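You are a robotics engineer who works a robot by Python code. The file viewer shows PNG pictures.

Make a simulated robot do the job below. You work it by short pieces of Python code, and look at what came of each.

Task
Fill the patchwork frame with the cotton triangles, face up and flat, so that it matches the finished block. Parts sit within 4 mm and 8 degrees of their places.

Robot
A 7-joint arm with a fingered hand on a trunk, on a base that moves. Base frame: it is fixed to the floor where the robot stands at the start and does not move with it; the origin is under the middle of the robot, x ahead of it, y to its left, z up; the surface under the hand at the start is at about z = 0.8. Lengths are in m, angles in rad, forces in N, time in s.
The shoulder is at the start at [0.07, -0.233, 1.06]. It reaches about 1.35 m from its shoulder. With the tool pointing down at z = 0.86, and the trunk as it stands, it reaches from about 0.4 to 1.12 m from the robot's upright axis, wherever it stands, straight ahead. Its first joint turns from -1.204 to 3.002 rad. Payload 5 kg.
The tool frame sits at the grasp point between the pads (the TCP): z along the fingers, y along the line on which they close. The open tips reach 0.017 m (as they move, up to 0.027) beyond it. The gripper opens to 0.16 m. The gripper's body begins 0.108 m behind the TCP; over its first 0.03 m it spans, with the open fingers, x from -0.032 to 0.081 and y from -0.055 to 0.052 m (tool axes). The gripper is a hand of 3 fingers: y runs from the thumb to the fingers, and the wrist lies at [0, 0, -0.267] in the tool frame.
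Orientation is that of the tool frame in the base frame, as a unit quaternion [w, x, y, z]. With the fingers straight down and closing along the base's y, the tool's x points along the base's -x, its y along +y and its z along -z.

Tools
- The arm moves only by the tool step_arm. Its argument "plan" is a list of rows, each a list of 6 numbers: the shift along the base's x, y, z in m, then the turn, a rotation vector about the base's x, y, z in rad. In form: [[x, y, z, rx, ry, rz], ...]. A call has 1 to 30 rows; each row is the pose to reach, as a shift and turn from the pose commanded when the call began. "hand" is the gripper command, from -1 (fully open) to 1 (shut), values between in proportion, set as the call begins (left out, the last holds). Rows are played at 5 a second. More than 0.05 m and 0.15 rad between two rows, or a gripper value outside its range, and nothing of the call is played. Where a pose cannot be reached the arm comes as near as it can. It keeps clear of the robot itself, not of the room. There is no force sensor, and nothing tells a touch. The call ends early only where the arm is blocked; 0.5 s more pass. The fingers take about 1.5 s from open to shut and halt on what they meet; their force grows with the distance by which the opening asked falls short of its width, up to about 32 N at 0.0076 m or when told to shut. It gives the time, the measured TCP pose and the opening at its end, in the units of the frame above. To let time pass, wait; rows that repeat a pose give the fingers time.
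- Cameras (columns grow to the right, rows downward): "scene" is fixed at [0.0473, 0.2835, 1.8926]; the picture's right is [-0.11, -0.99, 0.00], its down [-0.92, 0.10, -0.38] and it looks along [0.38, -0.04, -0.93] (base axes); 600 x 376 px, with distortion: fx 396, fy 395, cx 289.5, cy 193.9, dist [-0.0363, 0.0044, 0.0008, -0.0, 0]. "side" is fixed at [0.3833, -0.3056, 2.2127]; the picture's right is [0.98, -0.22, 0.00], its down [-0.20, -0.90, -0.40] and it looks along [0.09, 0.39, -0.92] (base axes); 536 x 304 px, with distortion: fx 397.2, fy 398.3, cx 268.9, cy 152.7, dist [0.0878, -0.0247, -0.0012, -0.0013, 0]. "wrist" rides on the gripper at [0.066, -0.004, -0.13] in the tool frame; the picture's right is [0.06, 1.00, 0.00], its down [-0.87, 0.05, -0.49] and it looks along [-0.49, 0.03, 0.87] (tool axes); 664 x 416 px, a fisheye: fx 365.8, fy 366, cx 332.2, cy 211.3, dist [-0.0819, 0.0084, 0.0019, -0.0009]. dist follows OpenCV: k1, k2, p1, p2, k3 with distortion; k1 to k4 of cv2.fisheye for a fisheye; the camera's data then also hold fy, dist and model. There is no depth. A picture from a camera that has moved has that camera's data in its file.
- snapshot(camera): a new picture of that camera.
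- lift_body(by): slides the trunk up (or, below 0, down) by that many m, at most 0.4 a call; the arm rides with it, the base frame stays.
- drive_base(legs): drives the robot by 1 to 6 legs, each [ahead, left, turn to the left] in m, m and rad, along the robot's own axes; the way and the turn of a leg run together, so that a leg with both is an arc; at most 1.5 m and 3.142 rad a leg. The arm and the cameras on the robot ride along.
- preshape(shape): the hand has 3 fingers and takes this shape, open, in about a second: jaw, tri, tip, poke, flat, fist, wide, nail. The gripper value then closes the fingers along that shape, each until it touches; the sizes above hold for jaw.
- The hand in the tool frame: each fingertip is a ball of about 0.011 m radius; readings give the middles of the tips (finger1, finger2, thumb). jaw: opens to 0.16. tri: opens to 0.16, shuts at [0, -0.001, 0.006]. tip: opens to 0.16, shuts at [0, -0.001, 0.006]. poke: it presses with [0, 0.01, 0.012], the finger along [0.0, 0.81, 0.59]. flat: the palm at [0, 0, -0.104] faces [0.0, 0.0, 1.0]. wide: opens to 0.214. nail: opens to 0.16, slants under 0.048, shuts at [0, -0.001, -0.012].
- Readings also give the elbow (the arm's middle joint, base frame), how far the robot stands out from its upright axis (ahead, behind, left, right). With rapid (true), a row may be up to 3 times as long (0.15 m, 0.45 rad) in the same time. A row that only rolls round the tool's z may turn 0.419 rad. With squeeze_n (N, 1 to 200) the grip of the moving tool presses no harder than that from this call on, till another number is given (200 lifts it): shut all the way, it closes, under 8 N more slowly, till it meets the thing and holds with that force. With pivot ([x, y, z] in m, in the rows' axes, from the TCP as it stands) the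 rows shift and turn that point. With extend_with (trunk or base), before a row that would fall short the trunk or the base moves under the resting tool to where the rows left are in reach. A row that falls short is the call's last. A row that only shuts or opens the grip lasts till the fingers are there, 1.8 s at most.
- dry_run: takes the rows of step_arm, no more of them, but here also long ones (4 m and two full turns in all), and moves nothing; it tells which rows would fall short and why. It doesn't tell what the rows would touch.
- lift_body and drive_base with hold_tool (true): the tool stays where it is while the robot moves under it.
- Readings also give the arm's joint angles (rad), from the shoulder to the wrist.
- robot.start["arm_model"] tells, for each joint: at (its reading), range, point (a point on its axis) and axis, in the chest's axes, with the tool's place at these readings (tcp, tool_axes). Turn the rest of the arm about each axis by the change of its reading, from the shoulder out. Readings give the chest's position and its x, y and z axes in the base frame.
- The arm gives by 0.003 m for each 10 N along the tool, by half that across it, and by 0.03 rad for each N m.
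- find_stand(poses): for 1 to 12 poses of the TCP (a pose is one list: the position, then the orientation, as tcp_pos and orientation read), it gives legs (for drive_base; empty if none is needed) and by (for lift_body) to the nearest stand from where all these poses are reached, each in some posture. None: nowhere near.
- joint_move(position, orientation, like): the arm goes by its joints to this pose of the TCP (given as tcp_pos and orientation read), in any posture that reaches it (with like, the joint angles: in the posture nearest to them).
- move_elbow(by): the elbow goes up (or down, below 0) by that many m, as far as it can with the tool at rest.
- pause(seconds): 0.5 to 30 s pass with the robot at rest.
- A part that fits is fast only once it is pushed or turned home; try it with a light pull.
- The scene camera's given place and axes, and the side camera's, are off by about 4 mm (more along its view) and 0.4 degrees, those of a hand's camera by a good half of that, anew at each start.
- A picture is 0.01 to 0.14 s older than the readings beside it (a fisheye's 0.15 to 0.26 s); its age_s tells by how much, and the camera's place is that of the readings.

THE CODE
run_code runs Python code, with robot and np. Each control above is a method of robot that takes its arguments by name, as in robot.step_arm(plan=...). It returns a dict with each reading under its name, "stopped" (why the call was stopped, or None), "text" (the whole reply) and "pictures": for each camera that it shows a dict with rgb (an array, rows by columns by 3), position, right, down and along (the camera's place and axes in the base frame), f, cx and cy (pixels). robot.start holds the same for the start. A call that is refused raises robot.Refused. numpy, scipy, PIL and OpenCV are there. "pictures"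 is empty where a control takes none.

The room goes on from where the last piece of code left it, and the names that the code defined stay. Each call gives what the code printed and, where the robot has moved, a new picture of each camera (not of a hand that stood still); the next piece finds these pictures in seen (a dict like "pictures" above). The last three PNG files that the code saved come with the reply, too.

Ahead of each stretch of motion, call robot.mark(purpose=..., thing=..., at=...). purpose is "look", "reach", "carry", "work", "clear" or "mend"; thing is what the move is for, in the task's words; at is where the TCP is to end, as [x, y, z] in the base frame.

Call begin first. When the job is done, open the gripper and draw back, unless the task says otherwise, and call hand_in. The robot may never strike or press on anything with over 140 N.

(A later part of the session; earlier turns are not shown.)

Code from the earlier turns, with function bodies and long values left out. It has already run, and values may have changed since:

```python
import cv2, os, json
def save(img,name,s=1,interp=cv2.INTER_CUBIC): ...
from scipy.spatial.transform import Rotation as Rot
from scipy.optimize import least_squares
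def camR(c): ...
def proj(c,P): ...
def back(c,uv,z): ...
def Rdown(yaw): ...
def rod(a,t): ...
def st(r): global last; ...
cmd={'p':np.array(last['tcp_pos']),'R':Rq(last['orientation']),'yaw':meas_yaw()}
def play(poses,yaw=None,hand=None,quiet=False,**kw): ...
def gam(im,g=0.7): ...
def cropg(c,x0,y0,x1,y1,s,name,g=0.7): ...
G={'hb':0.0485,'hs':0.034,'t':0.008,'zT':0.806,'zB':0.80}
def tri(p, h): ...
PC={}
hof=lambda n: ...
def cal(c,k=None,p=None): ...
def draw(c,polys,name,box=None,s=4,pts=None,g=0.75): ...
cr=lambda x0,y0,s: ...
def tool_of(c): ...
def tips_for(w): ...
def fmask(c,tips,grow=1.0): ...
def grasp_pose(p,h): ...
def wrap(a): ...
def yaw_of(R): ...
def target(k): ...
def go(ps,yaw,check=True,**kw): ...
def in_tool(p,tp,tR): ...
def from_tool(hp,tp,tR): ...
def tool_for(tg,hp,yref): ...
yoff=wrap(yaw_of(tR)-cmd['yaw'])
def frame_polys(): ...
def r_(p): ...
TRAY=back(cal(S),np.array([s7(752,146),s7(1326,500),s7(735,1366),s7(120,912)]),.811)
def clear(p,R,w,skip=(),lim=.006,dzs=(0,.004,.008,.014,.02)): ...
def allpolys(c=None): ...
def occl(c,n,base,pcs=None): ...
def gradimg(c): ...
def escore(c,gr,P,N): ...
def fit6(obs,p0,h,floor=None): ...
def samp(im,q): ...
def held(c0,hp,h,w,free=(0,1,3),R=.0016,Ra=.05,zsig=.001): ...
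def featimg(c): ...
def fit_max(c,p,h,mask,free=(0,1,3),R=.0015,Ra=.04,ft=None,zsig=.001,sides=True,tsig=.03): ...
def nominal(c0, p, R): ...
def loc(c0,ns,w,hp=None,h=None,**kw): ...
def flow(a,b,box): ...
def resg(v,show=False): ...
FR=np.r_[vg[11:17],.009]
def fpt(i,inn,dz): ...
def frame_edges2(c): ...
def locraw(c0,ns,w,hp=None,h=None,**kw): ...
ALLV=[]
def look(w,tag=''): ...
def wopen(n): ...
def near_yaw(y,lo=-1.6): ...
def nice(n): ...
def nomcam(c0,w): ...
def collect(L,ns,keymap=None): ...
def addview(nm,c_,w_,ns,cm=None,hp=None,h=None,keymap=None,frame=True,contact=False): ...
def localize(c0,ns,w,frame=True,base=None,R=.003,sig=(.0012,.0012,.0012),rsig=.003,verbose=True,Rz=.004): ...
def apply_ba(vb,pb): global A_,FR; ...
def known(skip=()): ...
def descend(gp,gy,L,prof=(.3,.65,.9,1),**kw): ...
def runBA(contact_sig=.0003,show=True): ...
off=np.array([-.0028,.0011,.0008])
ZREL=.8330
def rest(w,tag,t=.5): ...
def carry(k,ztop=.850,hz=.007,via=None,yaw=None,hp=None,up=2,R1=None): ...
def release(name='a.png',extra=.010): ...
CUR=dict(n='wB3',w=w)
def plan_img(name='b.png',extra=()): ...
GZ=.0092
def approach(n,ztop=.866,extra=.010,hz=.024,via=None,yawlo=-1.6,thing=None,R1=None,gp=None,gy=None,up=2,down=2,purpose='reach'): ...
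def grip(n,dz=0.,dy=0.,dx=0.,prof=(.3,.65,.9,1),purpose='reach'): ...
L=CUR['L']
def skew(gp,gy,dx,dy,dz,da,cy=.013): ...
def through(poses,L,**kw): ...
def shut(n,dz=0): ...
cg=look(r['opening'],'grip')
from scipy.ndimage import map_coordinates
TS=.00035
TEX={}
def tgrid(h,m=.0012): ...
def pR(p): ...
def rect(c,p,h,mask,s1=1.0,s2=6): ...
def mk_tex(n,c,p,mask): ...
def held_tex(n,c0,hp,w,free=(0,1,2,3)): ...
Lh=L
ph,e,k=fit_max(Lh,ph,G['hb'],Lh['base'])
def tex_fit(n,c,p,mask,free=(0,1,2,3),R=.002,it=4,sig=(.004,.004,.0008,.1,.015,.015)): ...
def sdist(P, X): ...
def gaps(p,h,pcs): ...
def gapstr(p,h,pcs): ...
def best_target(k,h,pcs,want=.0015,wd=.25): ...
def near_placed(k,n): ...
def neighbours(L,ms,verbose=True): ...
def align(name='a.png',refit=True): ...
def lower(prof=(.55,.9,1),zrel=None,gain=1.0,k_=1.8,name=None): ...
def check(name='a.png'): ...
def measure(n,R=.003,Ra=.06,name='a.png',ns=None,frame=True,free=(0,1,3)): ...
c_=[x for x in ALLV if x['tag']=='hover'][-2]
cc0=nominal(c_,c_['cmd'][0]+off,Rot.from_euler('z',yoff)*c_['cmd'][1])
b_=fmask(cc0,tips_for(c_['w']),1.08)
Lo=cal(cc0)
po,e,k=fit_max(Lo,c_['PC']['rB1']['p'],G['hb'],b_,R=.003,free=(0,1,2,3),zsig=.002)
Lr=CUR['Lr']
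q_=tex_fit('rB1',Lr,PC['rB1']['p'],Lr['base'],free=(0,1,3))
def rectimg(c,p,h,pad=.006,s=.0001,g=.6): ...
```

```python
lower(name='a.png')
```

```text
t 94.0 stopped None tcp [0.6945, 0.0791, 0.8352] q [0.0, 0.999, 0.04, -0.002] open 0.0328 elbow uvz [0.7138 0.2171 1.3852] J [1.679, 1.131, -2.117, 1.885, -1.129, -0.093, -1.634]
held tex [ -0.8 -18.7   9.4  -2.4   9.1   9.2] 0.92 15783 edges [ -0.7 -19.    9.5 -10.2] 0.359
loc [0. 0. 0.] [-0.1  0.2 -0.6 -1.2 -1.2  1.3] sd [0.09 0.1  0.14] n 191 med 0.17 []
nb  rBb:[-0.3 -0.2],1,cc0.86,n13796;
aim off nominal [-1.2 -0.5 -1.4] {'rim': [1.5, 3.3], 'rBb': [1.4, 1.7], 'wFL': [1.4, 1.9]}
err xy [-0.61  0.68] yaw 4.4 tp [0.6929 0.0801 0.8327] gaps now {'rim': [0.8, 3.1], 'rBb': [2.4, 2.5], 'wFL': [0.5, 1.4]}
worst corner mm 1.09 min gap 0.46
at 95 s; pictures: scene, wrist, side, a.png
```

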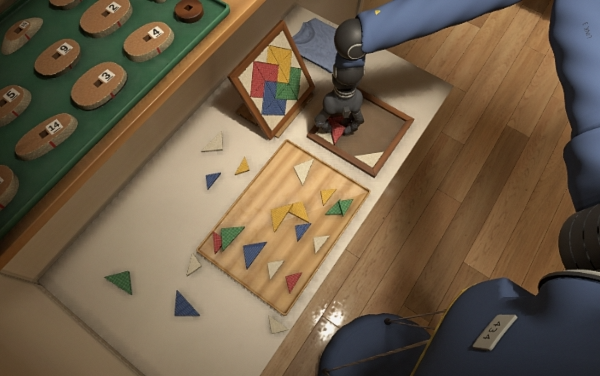

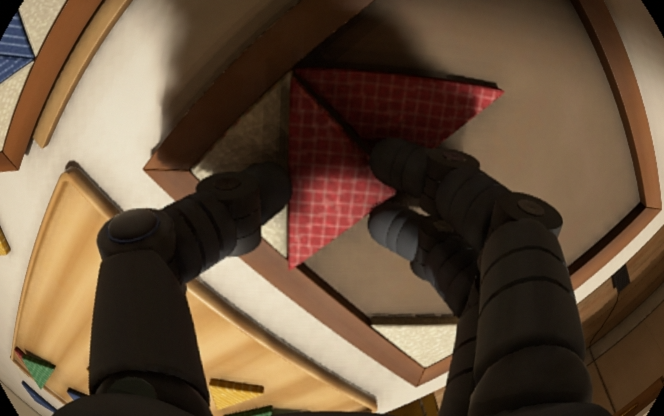

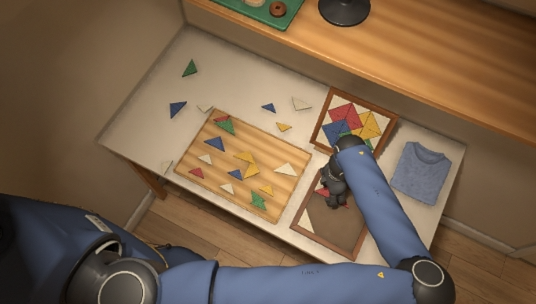

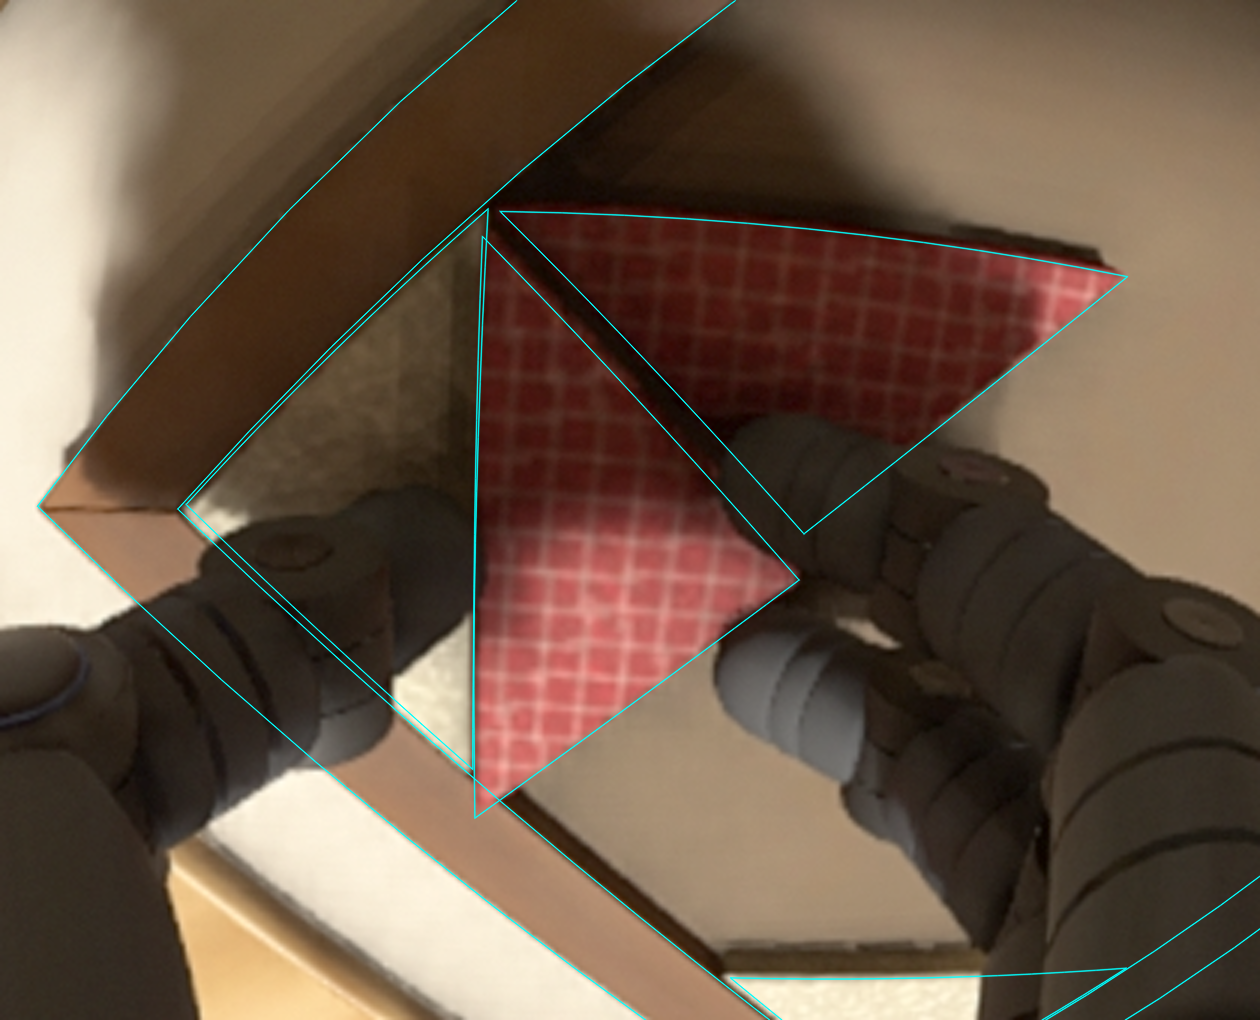

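```python
def bias(dx=0,dy=0,da=0):
    a=target(CUR['k'])[3];v=Rdown(a-np.pi/2).apply([dx*1e-3,dy*1e-3,0]);CUR['bias']=np.r_[v[:2],0,da,0,0]
bias(0,.3)
lower(prof=(1,),gain=.85)
```

```text
t 95.1 stopped None tcp [0.6934, 0.0785, 0.835] q [-0.001, 0.999, 0.036, -0.003] open 0.0328 elbow uvz [0.717  0.2155 1.3856] J [1.679, 1.134, -2.115, 1.885, -1.131, -0.091, -1.627]
held tex [ -0.8 -18.7   9.4  -2.    9.1   8.7] 0.92 15760 edges [ -0.5 -18.8   9.5  11.7] 0.347
loc [-0.5 -0.5  0. ] [-0.2 -0.4 -0.4 -0.5  1.1 -3.3] sd [0.13 0.13 0.15] n 183 med 0.18 []
nb  rBb:[-0.3 -0.4],1,cc0.86,n13897;
aim off nominal [-1.  -0.5 -2.3] {'rim': [1.6, 3.2], 'rBb': [1.4, 1.5], 'wFL': [1.4, 1.8]}
err xy [-0.26 -0.5 ] yaw -3.3 tp [0.6934 0.0786 0.8331] gaps now {'rim': [1.8, 4.1], 'rBb': [1.0, 1.8], 'wFL': [2.3, 2.4]}
worst corner mm 0.7 min gap 0.98
at 96 s; pictures: scene, wrist, side
```

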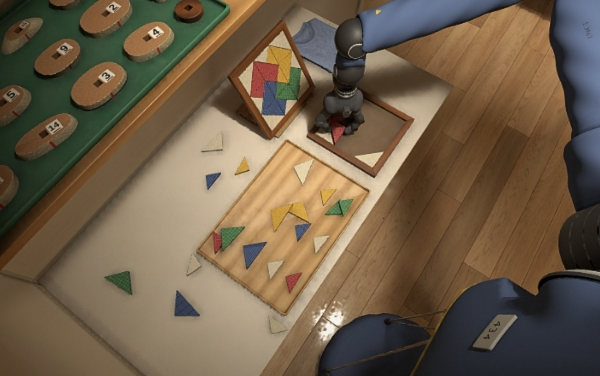

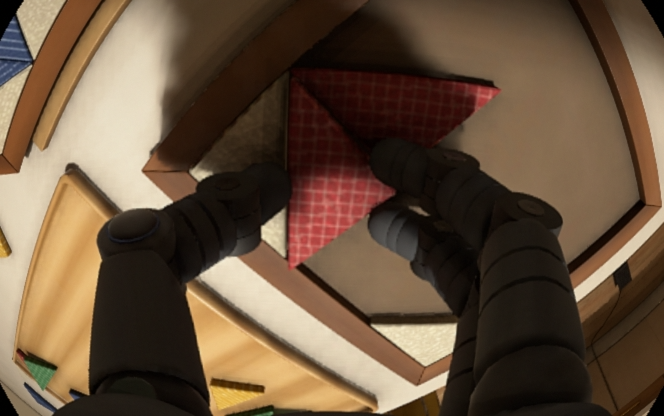

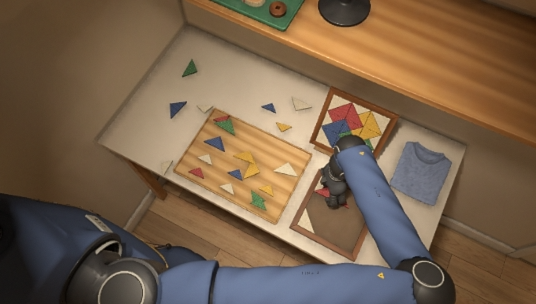

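```python
im=release()
```

```text
t 96.7 stopped None tcp [0.6935, 0.0785, 0.835] q [0.0, 0.999, 0.036, -0.003] open 0.0415 elbow uvz [0.717  0.2155 1.3856] J [1.679, 1.134, -2.115, 1.885, -1.131, -0.091, -1.627]
loc [-0.5 -0.5  0. ] [-0.2 -0.3 -0.4 -0.9  0.7 -2.5] sd [0.09 0.09 0.15] n 218 med 0.22 []
tex 0.93 edges-tex [-0.5 -0.2 -8.9] 0.39 corner heights [0.9 0.8 1. ] 0.94
nb  rBb:[-0.3 -0.2],2,cc0.86,n14165;
placed rBa err [-1.84 -0.94] 10.0 slide in tool axes [-0.58 -0.4 ] 15.6 gaps {'rim': [1.7, 3.7], 'rBb': [2.0, 2.3], 'wFL': [1.2, 2.7]}
at 97 s; pictures: scene, wrist, side, a.png
```

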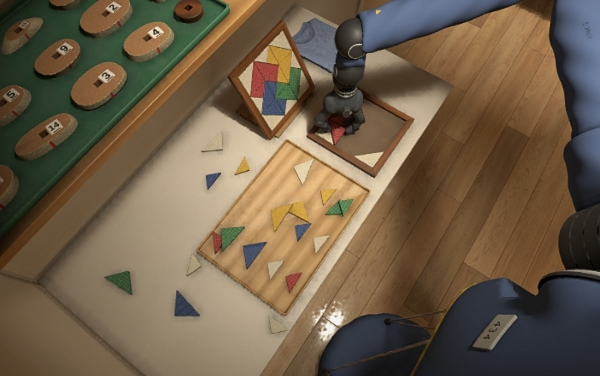

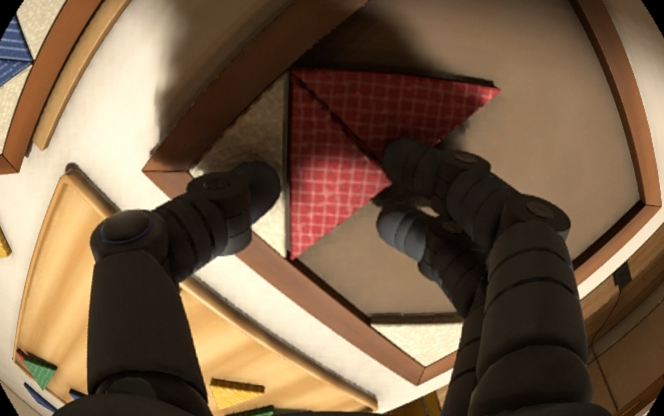

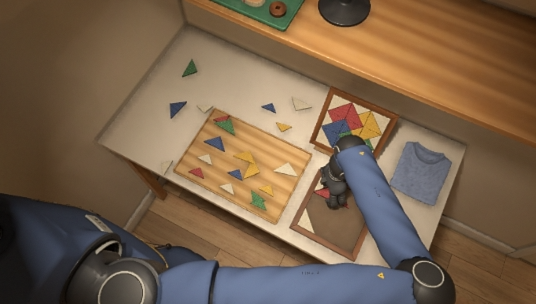

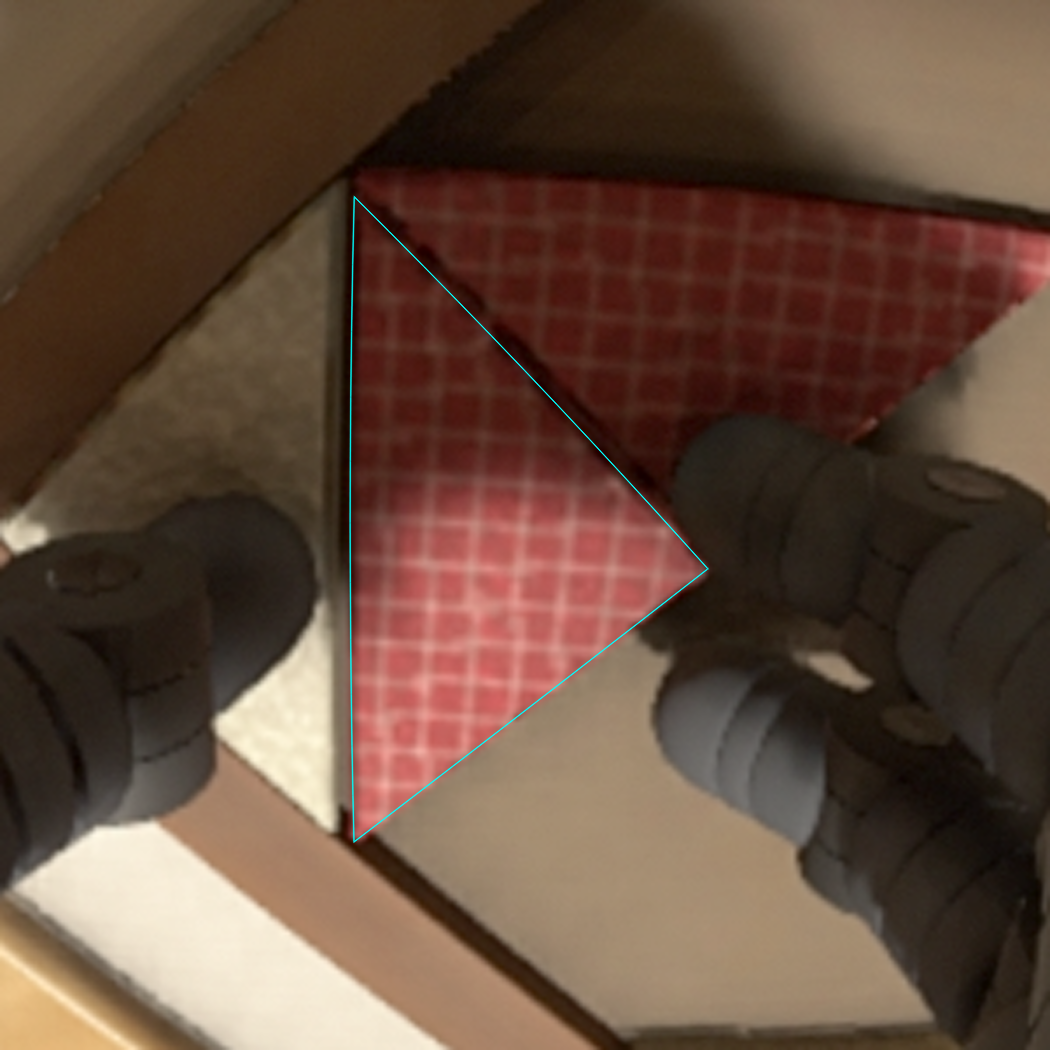

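```python
def edge_of(n,e):
    X=tri(PC[n]['p'],hof(n))[:,:2];A,B={'hyp':(X[1],X[2]),'L':(X[0],X[1]),'R':(X[0],X[2])}[e];t=(B-A)/np.linalg.norm(B-A);no=np.array([t[1],-t[0]]);no*=np.sign((A-X.mean(0))@no);return A,t,no
def tip_pose(P,yaw,pitch,tip,w):
    R=Rdown(yaw)*Rot.from_rotvec([pitch,0,0]);T=tips_for(w);T=T[2] if tip=='thumb' else T[:2].mean(0);return P-R.apply(T),R
def push_in(n,e,s,tip,pitch,gap=.003,depth=.008,purpose='work',nrow=None,yaw=None,hand=None,zup=.002):
    A,t,no=edge_of(n,e);w=CUR['w'];ang=np.arctan2(no[1],no[0]);y=ang-np.pi/2+(np.pi if tip=='thumb' else 0);y=cmd['yaw']+wrap(y-cmd['yaw']) if yaw is None else yaw
    rr=.0098 if tip=='thumb' else .0086;P=np.r_[A+t*s+no*(rr+gap),ZREL-(.005 if tip=='thumb' else .0065)-depth]
    p1,R1=tip_pose(P,y,pitch,tip,w);L=CUR['Lr'];dp=cmd['p']-L['tp'];CUR['push']=dict(n=n,e=e,tip=tip,rr=rr)
    robot.mark(purpose=purpose,thing=nice(n),at=(p1-np.r_[no,0]*gap).tolist())
    p0=cmd['p'].copy();y0=cmd['yaw'];N=nrow or int(max(2,np.ceil(abs(y-y0)/.14),np.ceil(np.linalg.norm(p1+dp-p0)/.025)));ps=[]
    hi=tip_pose(P+[0,0,depth+zup],y,0,tip,w)[0]+dp
    for i in range(1,N+1):
        s_=i/N;ps.append((np.r_[(p0+(hi-p0)*s_)[:2],max(hi[2],p0[2]+(hi[2]-p0[2])*s_)],Rdown(y0+(y-y0)*s_)))
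    pm,Rm=tip_pose(P+[0,0,depth*.4],y,pitch*.6,tip,w);ps+=[(pm+dp,Rm),(p1+dp,R1)]
    kw={} if hand is None else {'hand':hand}
    go(ps,y,**kw);CUR['pic']=rest(w,'prepush');return push_gap()
def push_gap(name=None):
    d=CUR['push'];n=d['n'];L=loc(CUR['pic'],known((n,)),CUR['w']);CUR['Lr']=L
    if n in TEX:
        p,cc_,k=tex_fit(n,L,PC[n]['p'],L['base'],free=(0,1,3),R=.003)
    else: cc_=0
    if cc_<.4: p,cc_,k=fit_max(L,PC[n]['p'],hof(n),L['base'],R=.0024)
    PC[n]['p']=p;A,t,no=edge_of(n,d['e']);F=np.array(last['fingertips']);T=F[2:] if d['tip']=='thumb' else F[:2];P=L['tp']+T@L['tR'].T
    d['gap']=float(((P[:,:2]-A)@no).mean()-d['rr']);d['no']=no;tg=target(PC[n]['in']);e_=(tri(p,hof(n))-tri(tg,hof(n)))[:,:2]
    d['out']=float(e_[{'hyp':[1,2],'L':[0,1],'R':[0,2]}[d['e']]].mean(0)@no)
    nb=neighbours(L,near_placed(PC[n]['in'],n))
    print('cc',cc_,'tip gap',round(d['gap']*1e3,2),'tip z',np.round(P[:,2],4),'edge out of place',round(d['out']*1e3,2),'err',np.round(e_.mean(0)*1e3,2),round(wrap(p[3]-tg[3])*1e3,1),gapstr(p,hof(n),nb));CUR['nb']=nb
    if name: draw(L,frame_polys()+[tri(nb.get(m,v_['p']),hof(m)) for m,v_ in PC.items() if v_.get('in')],name,(130,0,550,340),3)
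def push_go(amount=None,name='a.png'):
    d=CUR['push'];amount=d['out'] if amount is None else amount;v=-np.r_[d['no'],0]*(d['gap']+amount);p0=cmd['p'].copy()
    play([(p0+v*s,cmd['R']) for s in (.6,1)]);PC[d['n']]['p'][:2]-=d['no']*amount*.8;CUR['pic']=rest(CUR['w'],'pushed');push_gap(name)
print([np.degrees(np.arctan2(*edge_of('rB2',e)[2][::-1])) for e in ('hyp','L','R')])
print(tip_pose(np.zeros(3),0,.12,'fingers',.0415)[1].apply(tips_for(.0415)))
```

```text
[np.float64(94.83487470254059), np.float64(-40.1651252974594), np.float64(-130.16512529745935)]
[[-0.015       0.03024714 -0.01019426]
 [ 0.015       0.03024714 -0.01019426]
 [ 0.         -0.03311304 -0.00104347]]
at 97 s; pictures: none, as the robot has not moved
```

```python
push_in('rB2','R',.028,'fingers',.14)
push_gap('a.png')
```

```text
t 98.9 stopped None tcp [0.6866, 0.0819, 0.831] q [-0.064, 0.937, -0.344, 0.023] open 0.0417 elbow uvz [0.7329 0.1785 1.3642] J [1.6, 1.204, -2.039, 1.974, -1.056, -0.255, -0.857]
loc [ 0.5 -1.5  0. ] [ 0.2 -0.7 -0.5 -2.8  2.7 -1.9] sd [0.13 0.15 0.12] n 165 med 0.19 []
nb  rBb:[0.2 0. ],3,cc0.9,n15768;
cc 0.91 tip gap 4.48 tip z [0.8193 0.8196] edge out of place 1.4 err [-1.16 -0.71] 9.6 {'rim': [1.9, 3.2], 'rBb': [1.9, 2.3], 'wFL': [1.0, 2.3]}
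loc [ 0.5 -1.5  0. ] [ 0.2 -0.7 -0.5 -2.8  2.7 -1.9] sd [0.13 0.15 0.12] n 165 med 0.19 []
nb  rBb:[0.2 0. ],3,cc0.9,n15768;
cc 0.91 tip gap 4.48 tip z [0.8193 0.8196] edge out of place 1.4 err [-1.16 -0.7 ] 9.7 {'rim': [1.9, 3.2], 'rBb': [1.9, 2.3], 'wFL': [1.0, 2.3]}
at 99 s; pictures: scene, wrist, side, a.png
```

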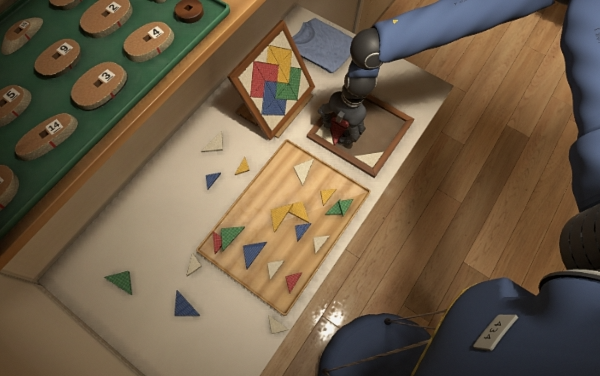

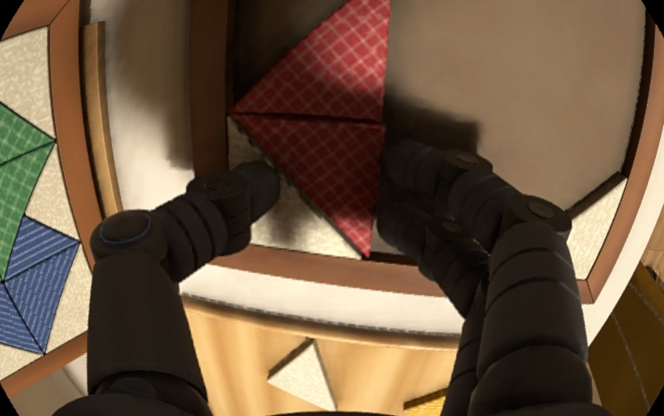

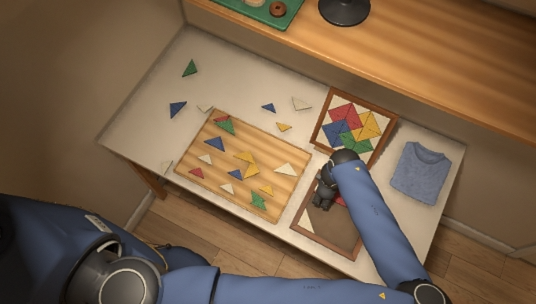

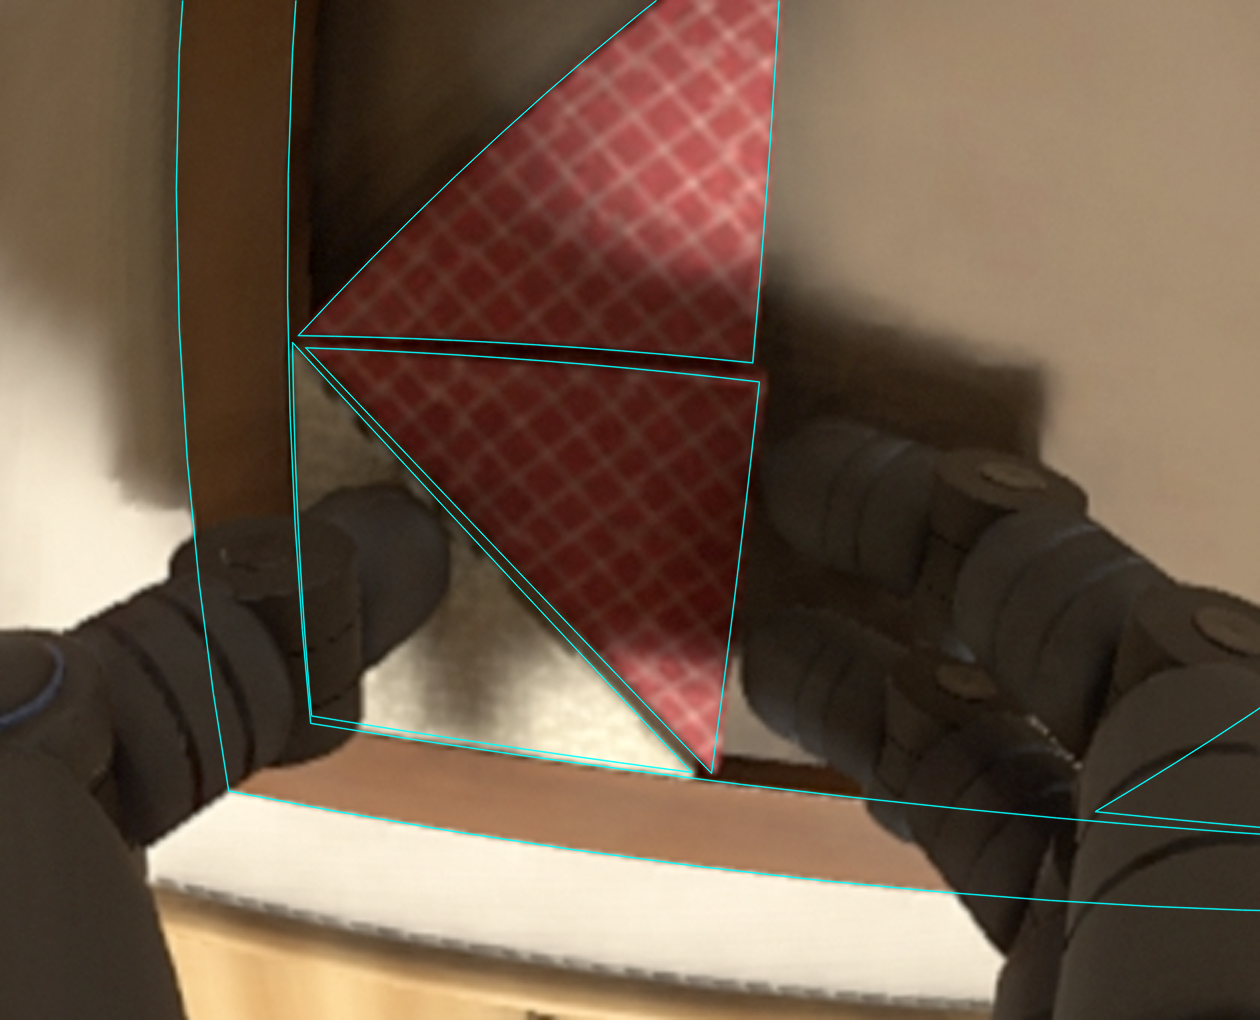

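```python
push_go(.0014)
```

```text
t 100.3 stopped None tcp [0.6894, 0.0859, 0.8297] q [-0.063, 0.936, -0.344, 0.023] open 0.0417 elbow uvz [0.7327 0.1846 1.3663] J [1.599, 1.197, -2.035, 1.962, -1.056, -0.248, -0.86]
loc [ 0.  -0.5 -1. ] [ 0.1  0.  -1.  -3.5  1.6 -0.3] sd [0.11 0.16 0.15] n 164 med 0.26 []
nb  rBb:[-0.1  0. ],4,cc0.9,n15815;
cc 0.91 tip gap 1.73 tip z [0.8189 0.8192] edge out of place -2.28 err [1.09 2.11] 2.7 {'rim': [-0.3, 1.6], 'rBb': [1.5, 2.8], 'wFL': [-0.0, 0.6]}
at 101 s; pictures: scene, wrist, side, a.png
```

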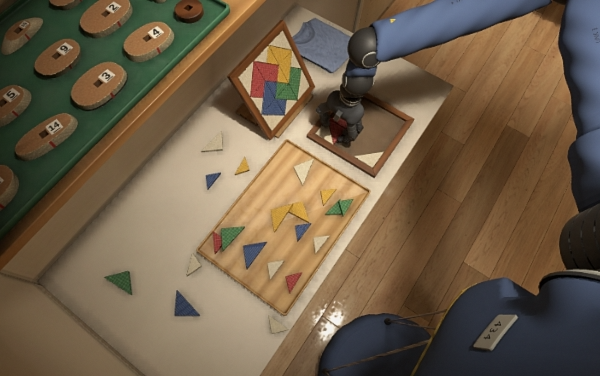

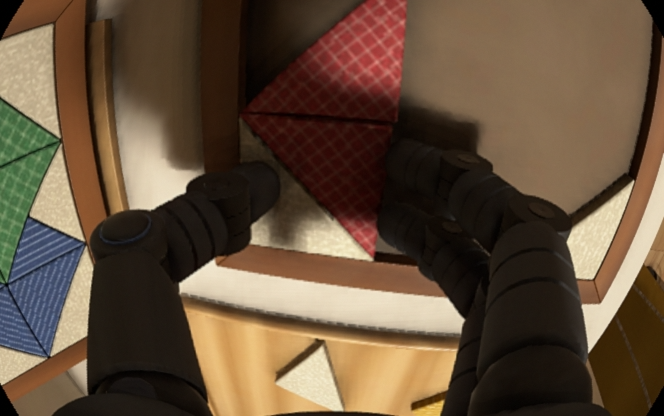

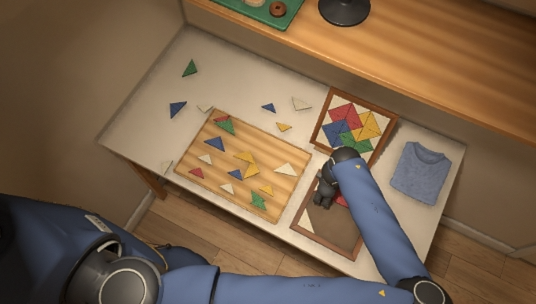

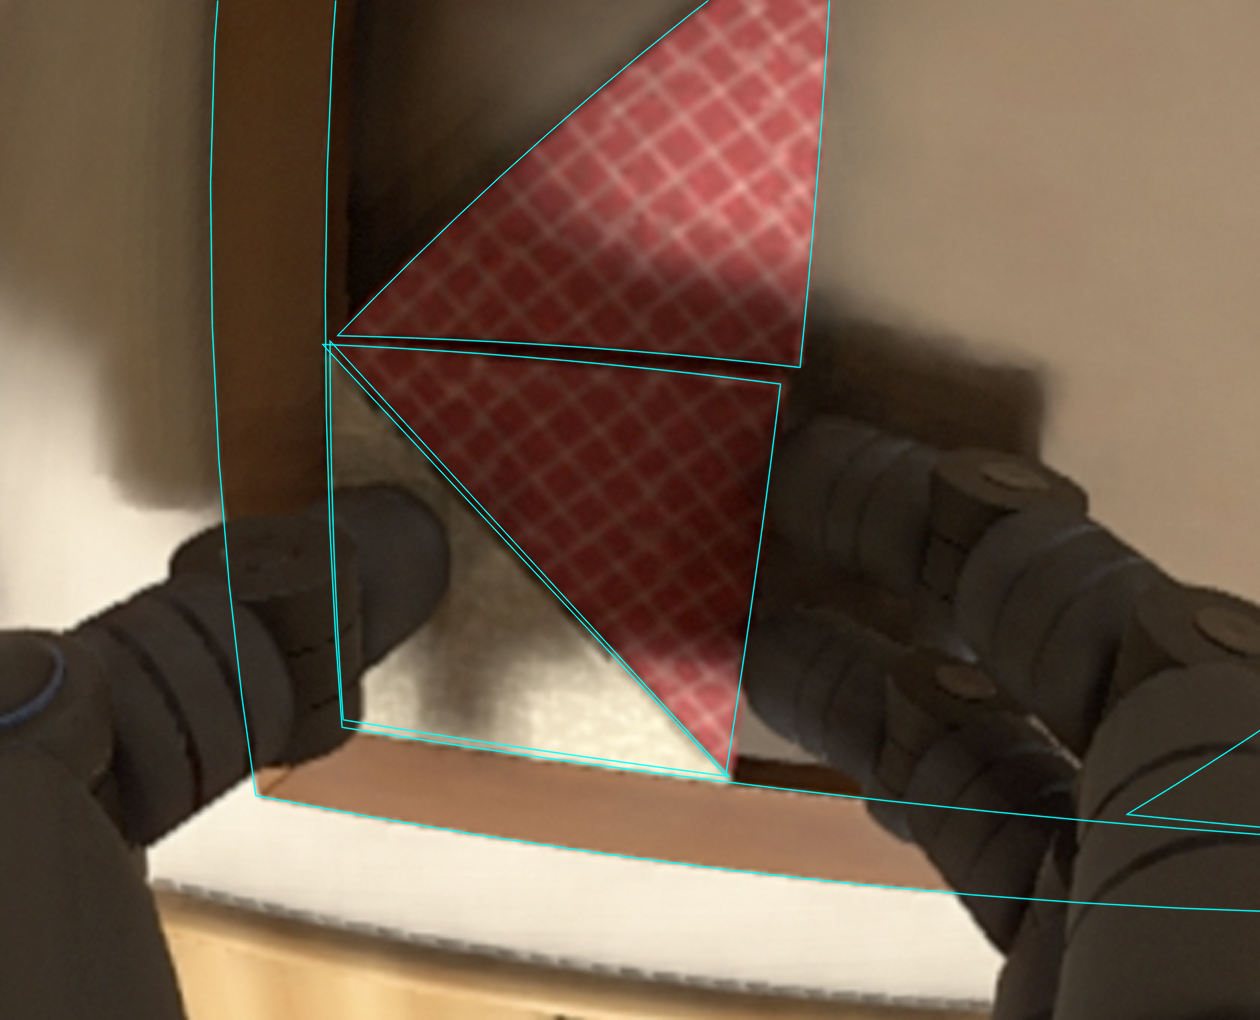

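```python
Lp=CUR['Lr']
save(np.vstack([rectimg(Lp,PC['rB2']['p'],G['hb'],g=.45),rectimg(Lp,CUR['nb']['rB1'],G['hb'],g=.45)]),'a.png')
for n in ('rB1','rB2'):
    o=tex_fit(n,Lp,PC[n]['p'],Lp['base'],free=(0,1,2,3,4,5),R=.0004,sig=(.004,.004,.004,.1,.1,.1),it=6);print(n,np.round((o[0]-PC[n]['p'])*1e3,1),o[1:],np.round((tri(o[0],G['hb'])[:,2]-G['zF'])*1e3,1))
cropg(Lp,200,80,440,290,6,'b.png',.45)
print(last['fingertips'],last['opening'])
```

```text
rB1 [-0.  -0.2  1.9  4.2 -4.8 -4.3] (0.94, 15778) [2.1 1.7 2.1]
rB2 [ 0.3 -0.5  1.2  1.  -2.6 -9.4] (0.92, 16084) [1.6 1.1 1.3]
[[0.0147, 0.0326, 0.0055], [-0.0156, 0.0326, 0.0052], [0.0004, -0.0328, 0.0054]] 0.0418
at 101 s; pictures: a.png, b.png
```

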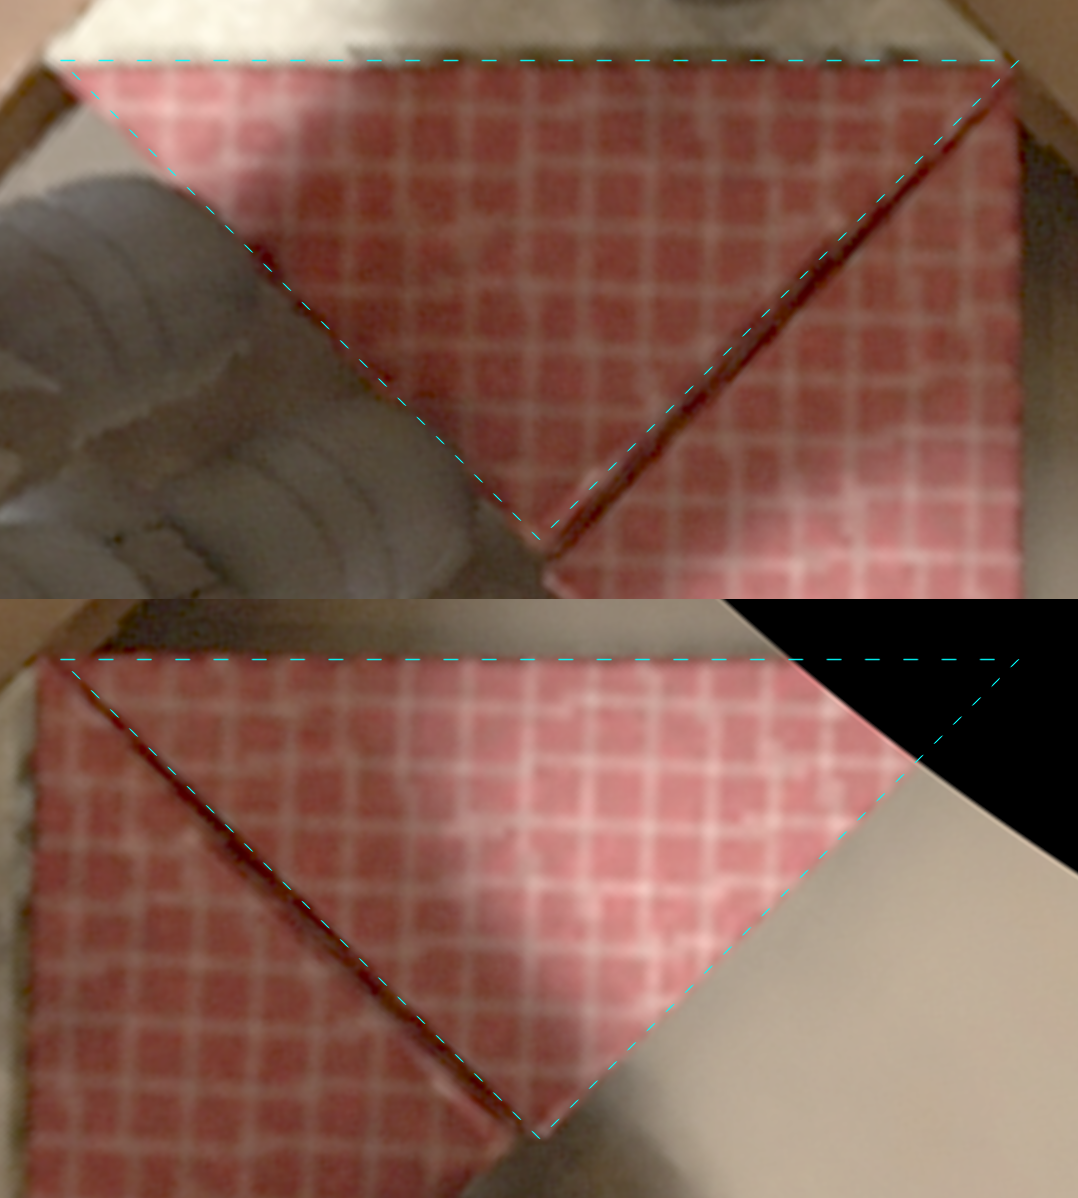

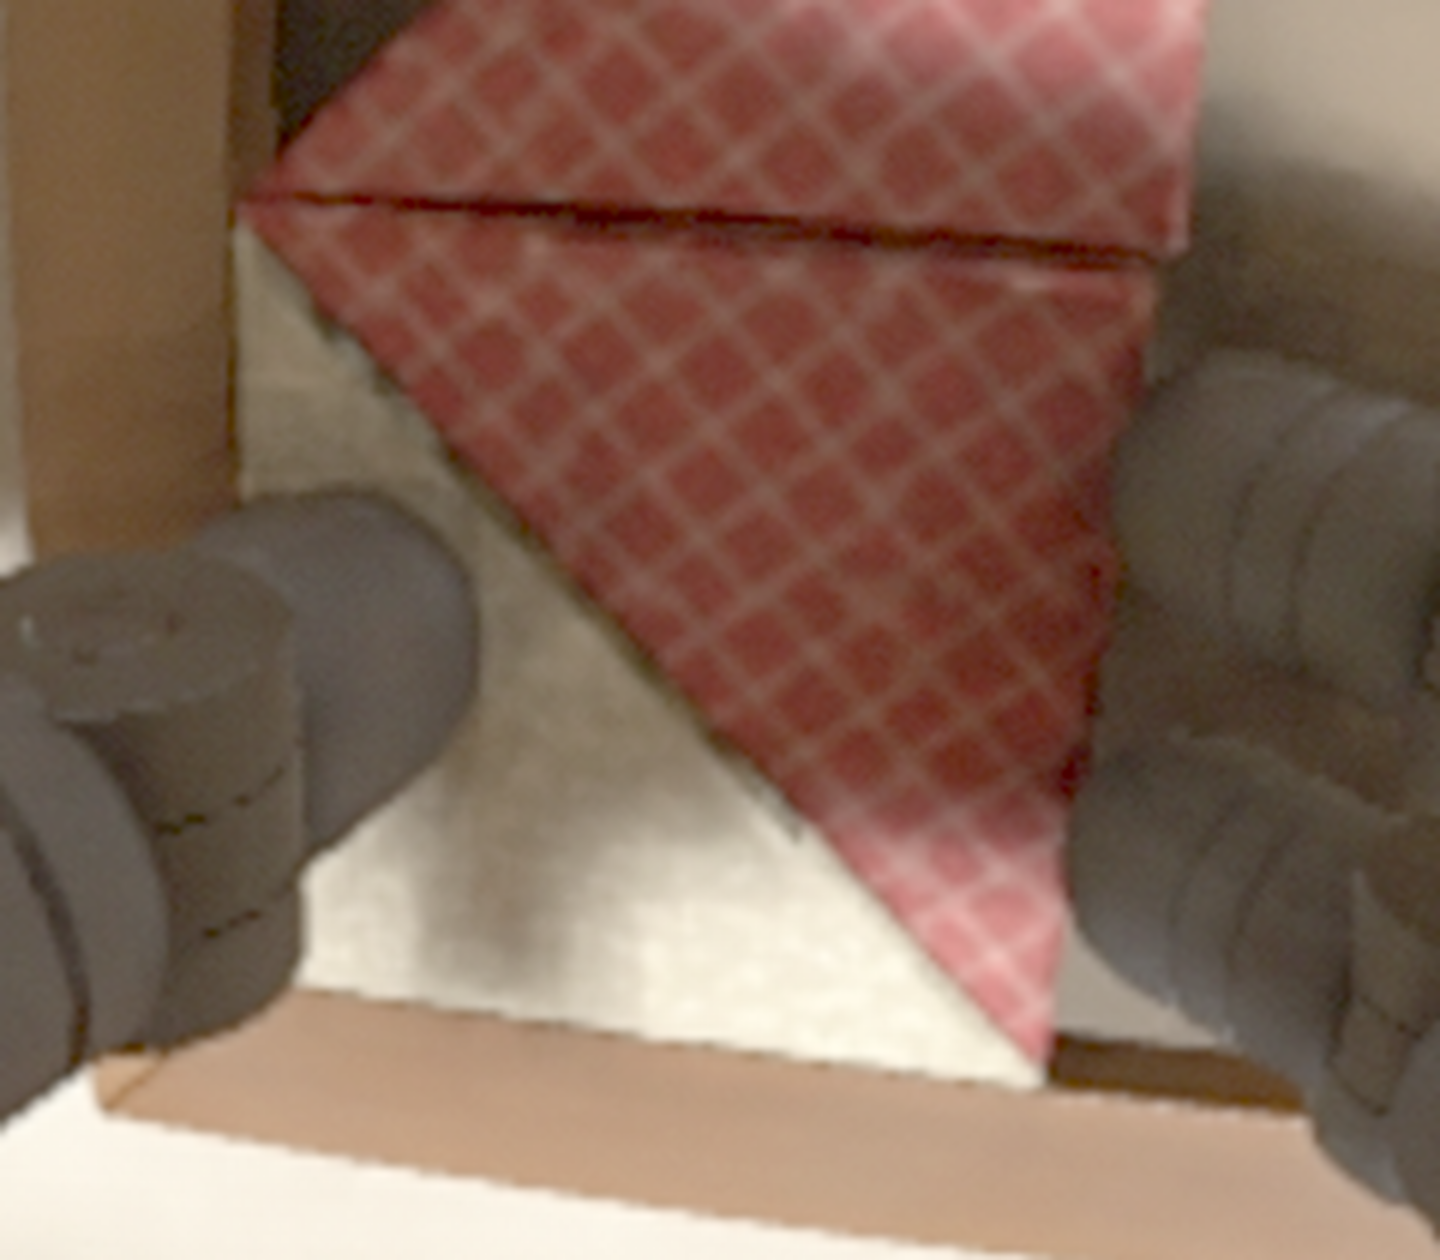

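```python
G['zF']=.8138;ZREL=.8338
for n,v_ in PC.items():
    if v_.get('in'): v_['p'][2]=G['zF']
def neighbours(L,ms,verbose=True):
    out={};s=''
    for m in ms:
        p=PC[m]['p'];out[m]=p
        if m in TEX:
            q,cc_,k=tex_fit(m,L,p,L['base'],free=(0,1,2,3),R=.0011,it=3,sig=(.003,.003,.0008,.05,.01,.01));dd=(tri(q,hof(m))-tri(p,hof(m))).mean(0)
            s+=f" {PC[m]['in']}:{np.round(dd*1e3,1)},{round((q[3]-p[3])*1e3)},cc{cc_},n{k};"
            if cc_>.45 and k>2500: out[m]=q
    if verbose: print('nb',s)
    return out
Lp=loc(CUR['pic'],known(('rB2','wB1')),CUR['w']);nb=neighbours(Lp,['rB1','rB2'])
for m in nb: PC[m]['p']=np.r_[nb[m][:2],G['zF'],nb[m][3:]];print(m,np.round((nb[m]-target(PC[m]['in']))*1e3,1))
pw_,e,k=fit_max(Lp,PC['wB1']['p'],G['hb'],Lp['base'],R=.0016,sides=False);print('wFL',np.round((pw_-PC['wB1']['p'])*1e3,1),e,k)
cc0=nominal(cg,cg['cmd'][0]+off,Rot.from_euler('z',yoff)*cg['cmd'][1]);b_=fmask(cc0,tips_for(cg['w']),1.08);Lo=cal(cc0)
f=cr(130,20,3);a=back(Lo,f(84,376),G['zT']);b=back(Lo,f(260,848),G['zT']);d=b-a;p=np.r_[(a+b)/2,np.arctan2(d[1],d[0])+np.pi/2,0,0]
p,e,k=fit_max(Lo,p,G['hb'],b_);print(np.round(p,4),e,k);PC['wB3']['p']=p
gp,gy=grasp_pose(p,G['hb']);gp[2]=G['zT']+GZ;print(np.degrees(gy),clear(gp,Rdown(gy),.0464,skip=('wB3',)))
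approach('wB3',ztop=.856,hz=.022)
im=measure('wB3')
```

```text
loc [ 0.  -0.5  0. ] [ 0.2 -0.1 -0.9 -2.9  1.7  0.5] sd [0.16 0.21 0.17] n 129 med 0.33 []
nb  rBb:[ 0.1 -0.3  1.1],5,cc0.94,n15776; rBa:[ 0.4 -0.5  0.4],0,cc0.92,n16092;
rB1 [ 0.5  0.2  1.1 23.3  0.   0. ]
rB2 [1.4 1.6 0.4 3.2 0.  0. ]
wFL [-1.1 -0.   0.   9.8  0.   0. ] 0.3872256323732586 [56, 88, 19]
[0.5574 0.1873 0.8144 1.1035 0.     0.    ] 0.34633202305295185 [52, 21, 0]
-26.77525878166652 {}
t 106.9 stopped None tcp [0.5659, 0.2041, 0.8484] q [0.0, 0.231, 0.973, 0.0] open 0.0456 elbow uvz [0.641  0.3176 1.3467] J [1.524, 0.908, -1.89, 1.97, -1.255, -0.168, 2.375]
loc [1. 1. 1.] [-0.3  0.3  1.1  3.9 -5.4  5.3] sd [0.15 0.13 0.1 ] n 161 med 0.22 []
wB3 moved [-0.2 -2.3  0.   1.7] 0.284 [122, 88, 62] z by size -0.2 tp [0.5655 0.2043 0.8467]
clear {}
at 107 s; pictures: scene, wrist, side, a.png
```

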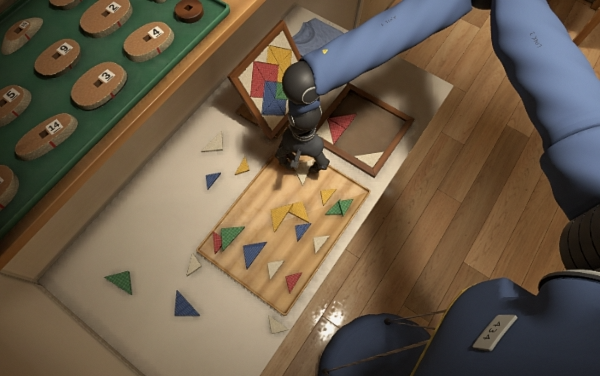

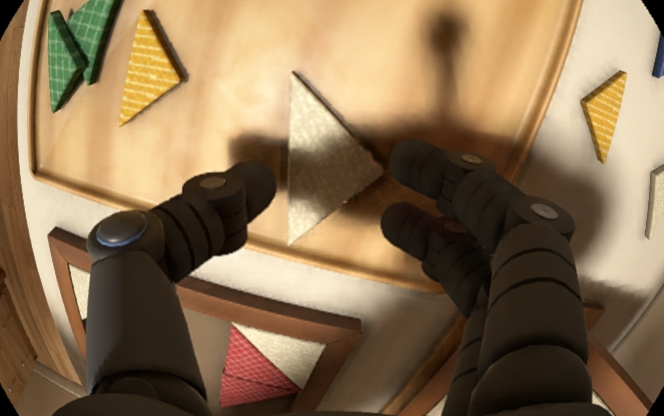

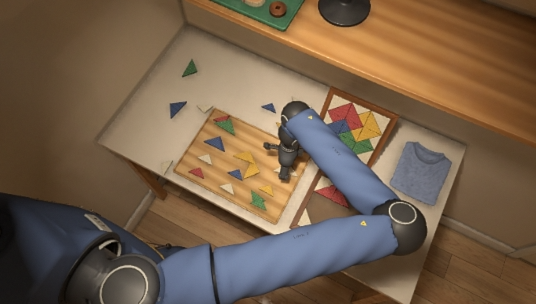

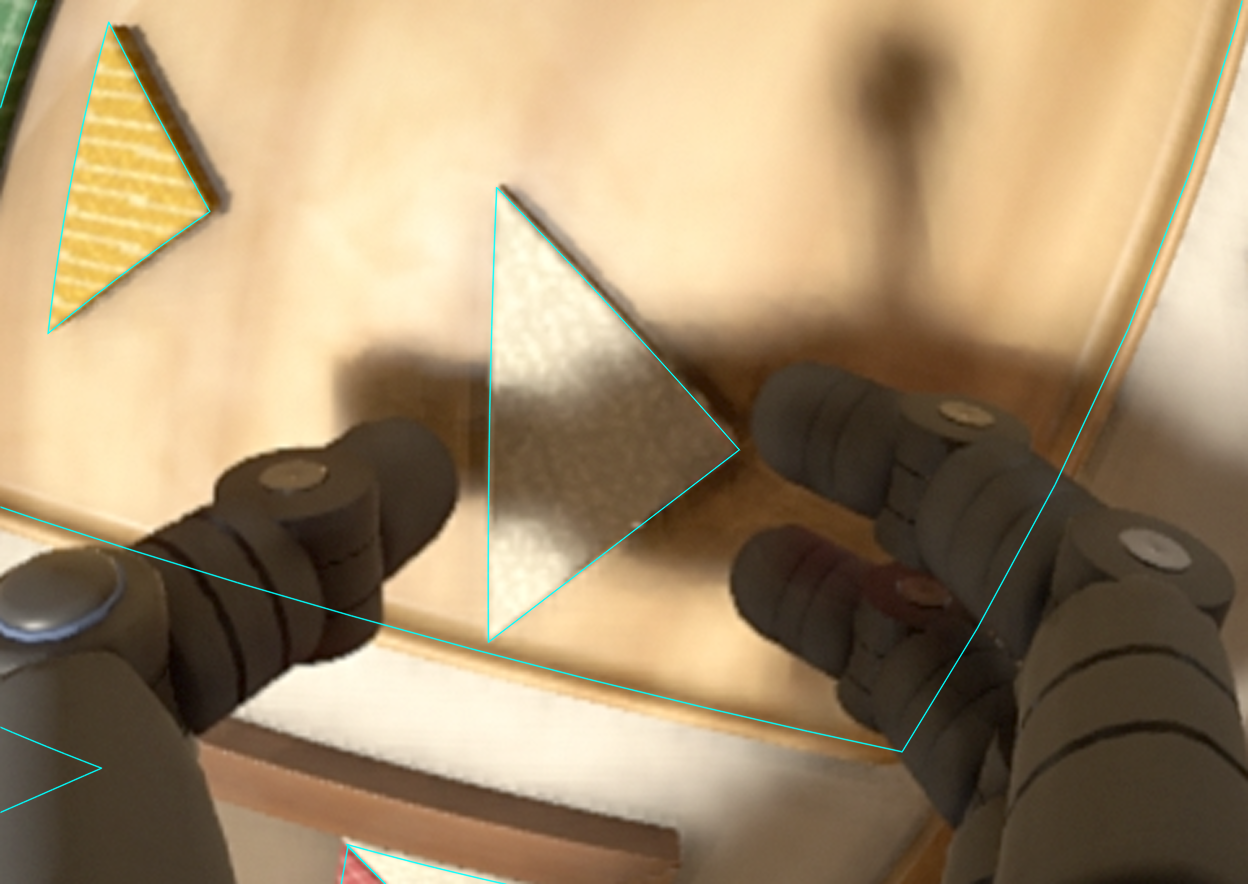

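```python
def grip(n,dz=0.,dy=0.,dx=0.,prof=(.3,.65,.9,1),purpose='reach'):
    p=PC[n]['p'];gp,gy=grasp_pose(p,hof(n));gp[2]=p[2]+GZ+dz;gp+=Rdown(gy).apply([dx,dy,0])
    robot.mark(purpose=purpose,thing=nice(n),at=gp.tolist())
    descend(gp,gy,CUR['L'],prof=prof);r=shut(n,dz);CUR['z0']=.0095+dz;CUR['ok']=abs(r['opening']-(wopen(n)-.0038))<.003;return r
CUR['want']=.0012
r=grip('wB3')
if CUR['ok']: im=carry('wFR',ztop=.852,yaw=np.radians(-86))
```

```text
t 108.5 stopped None tcp [0.5664, 0.2012, 0.8235] q [0.0, 0.231, 0.973, -0.001] open 0.0457 elbow uvz [0.6393 0.3225 1.3377] J [1.508, 0.902, -1.915, 1.953, -1.22, -0.185, 2.36]
t 109.5 stopped None tcp [0.5663, 0.2013, 0.8236] q [0.0, 0.231, 0.973, -0.001] open 0.0317 elbow uvz [0.6393 0.3225 1.3377] J [1.508, 0.901, -1.915, 1.953, -1.22, -0.185, 2.36]
[[0.015, 0.0264, 0.0066], [-0.0146, 0.0285, 0.0077], [0.0003, -0.0296, 0.0049]]
t 112.6 stopped None tcp [0.8181, 0.0077, 0.8423] q [0.001, 0.68, 0.733, 0.001] open 0.031 elbow uvz [0.7432 0.159  1.3566] J [1.548, 1.246, -1.901, 1.658, -1.22, -0.047, 2.766]
held tex [  0.3 -17.3   8.5  -4.9  12.1  35.2] 0.68 15376 edges [  0.3 -17.7   9.5  -5.2] 0.381
loc [ 0.5 -2.   0. ] [ 0.  -1.7  0.2  0.7 -6.1  5.6] sd [0.13 0.19 0.22] n 151 med 0.36 []
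nb  rBb:[ 0.5 -0.2  1.6],1,cc0.95,n15929;
aim off nominal [0. 0. 0.] {'rim': [1.1, 1.1]}
err xy [ 2.27 -1.31] yaw 0.7 tp [0.8192 0.0072 0.841 ] gaps now {'rim': [-1.5, -1.4]}
at 113 s; pictures: scene, wrist, side, a.png
```

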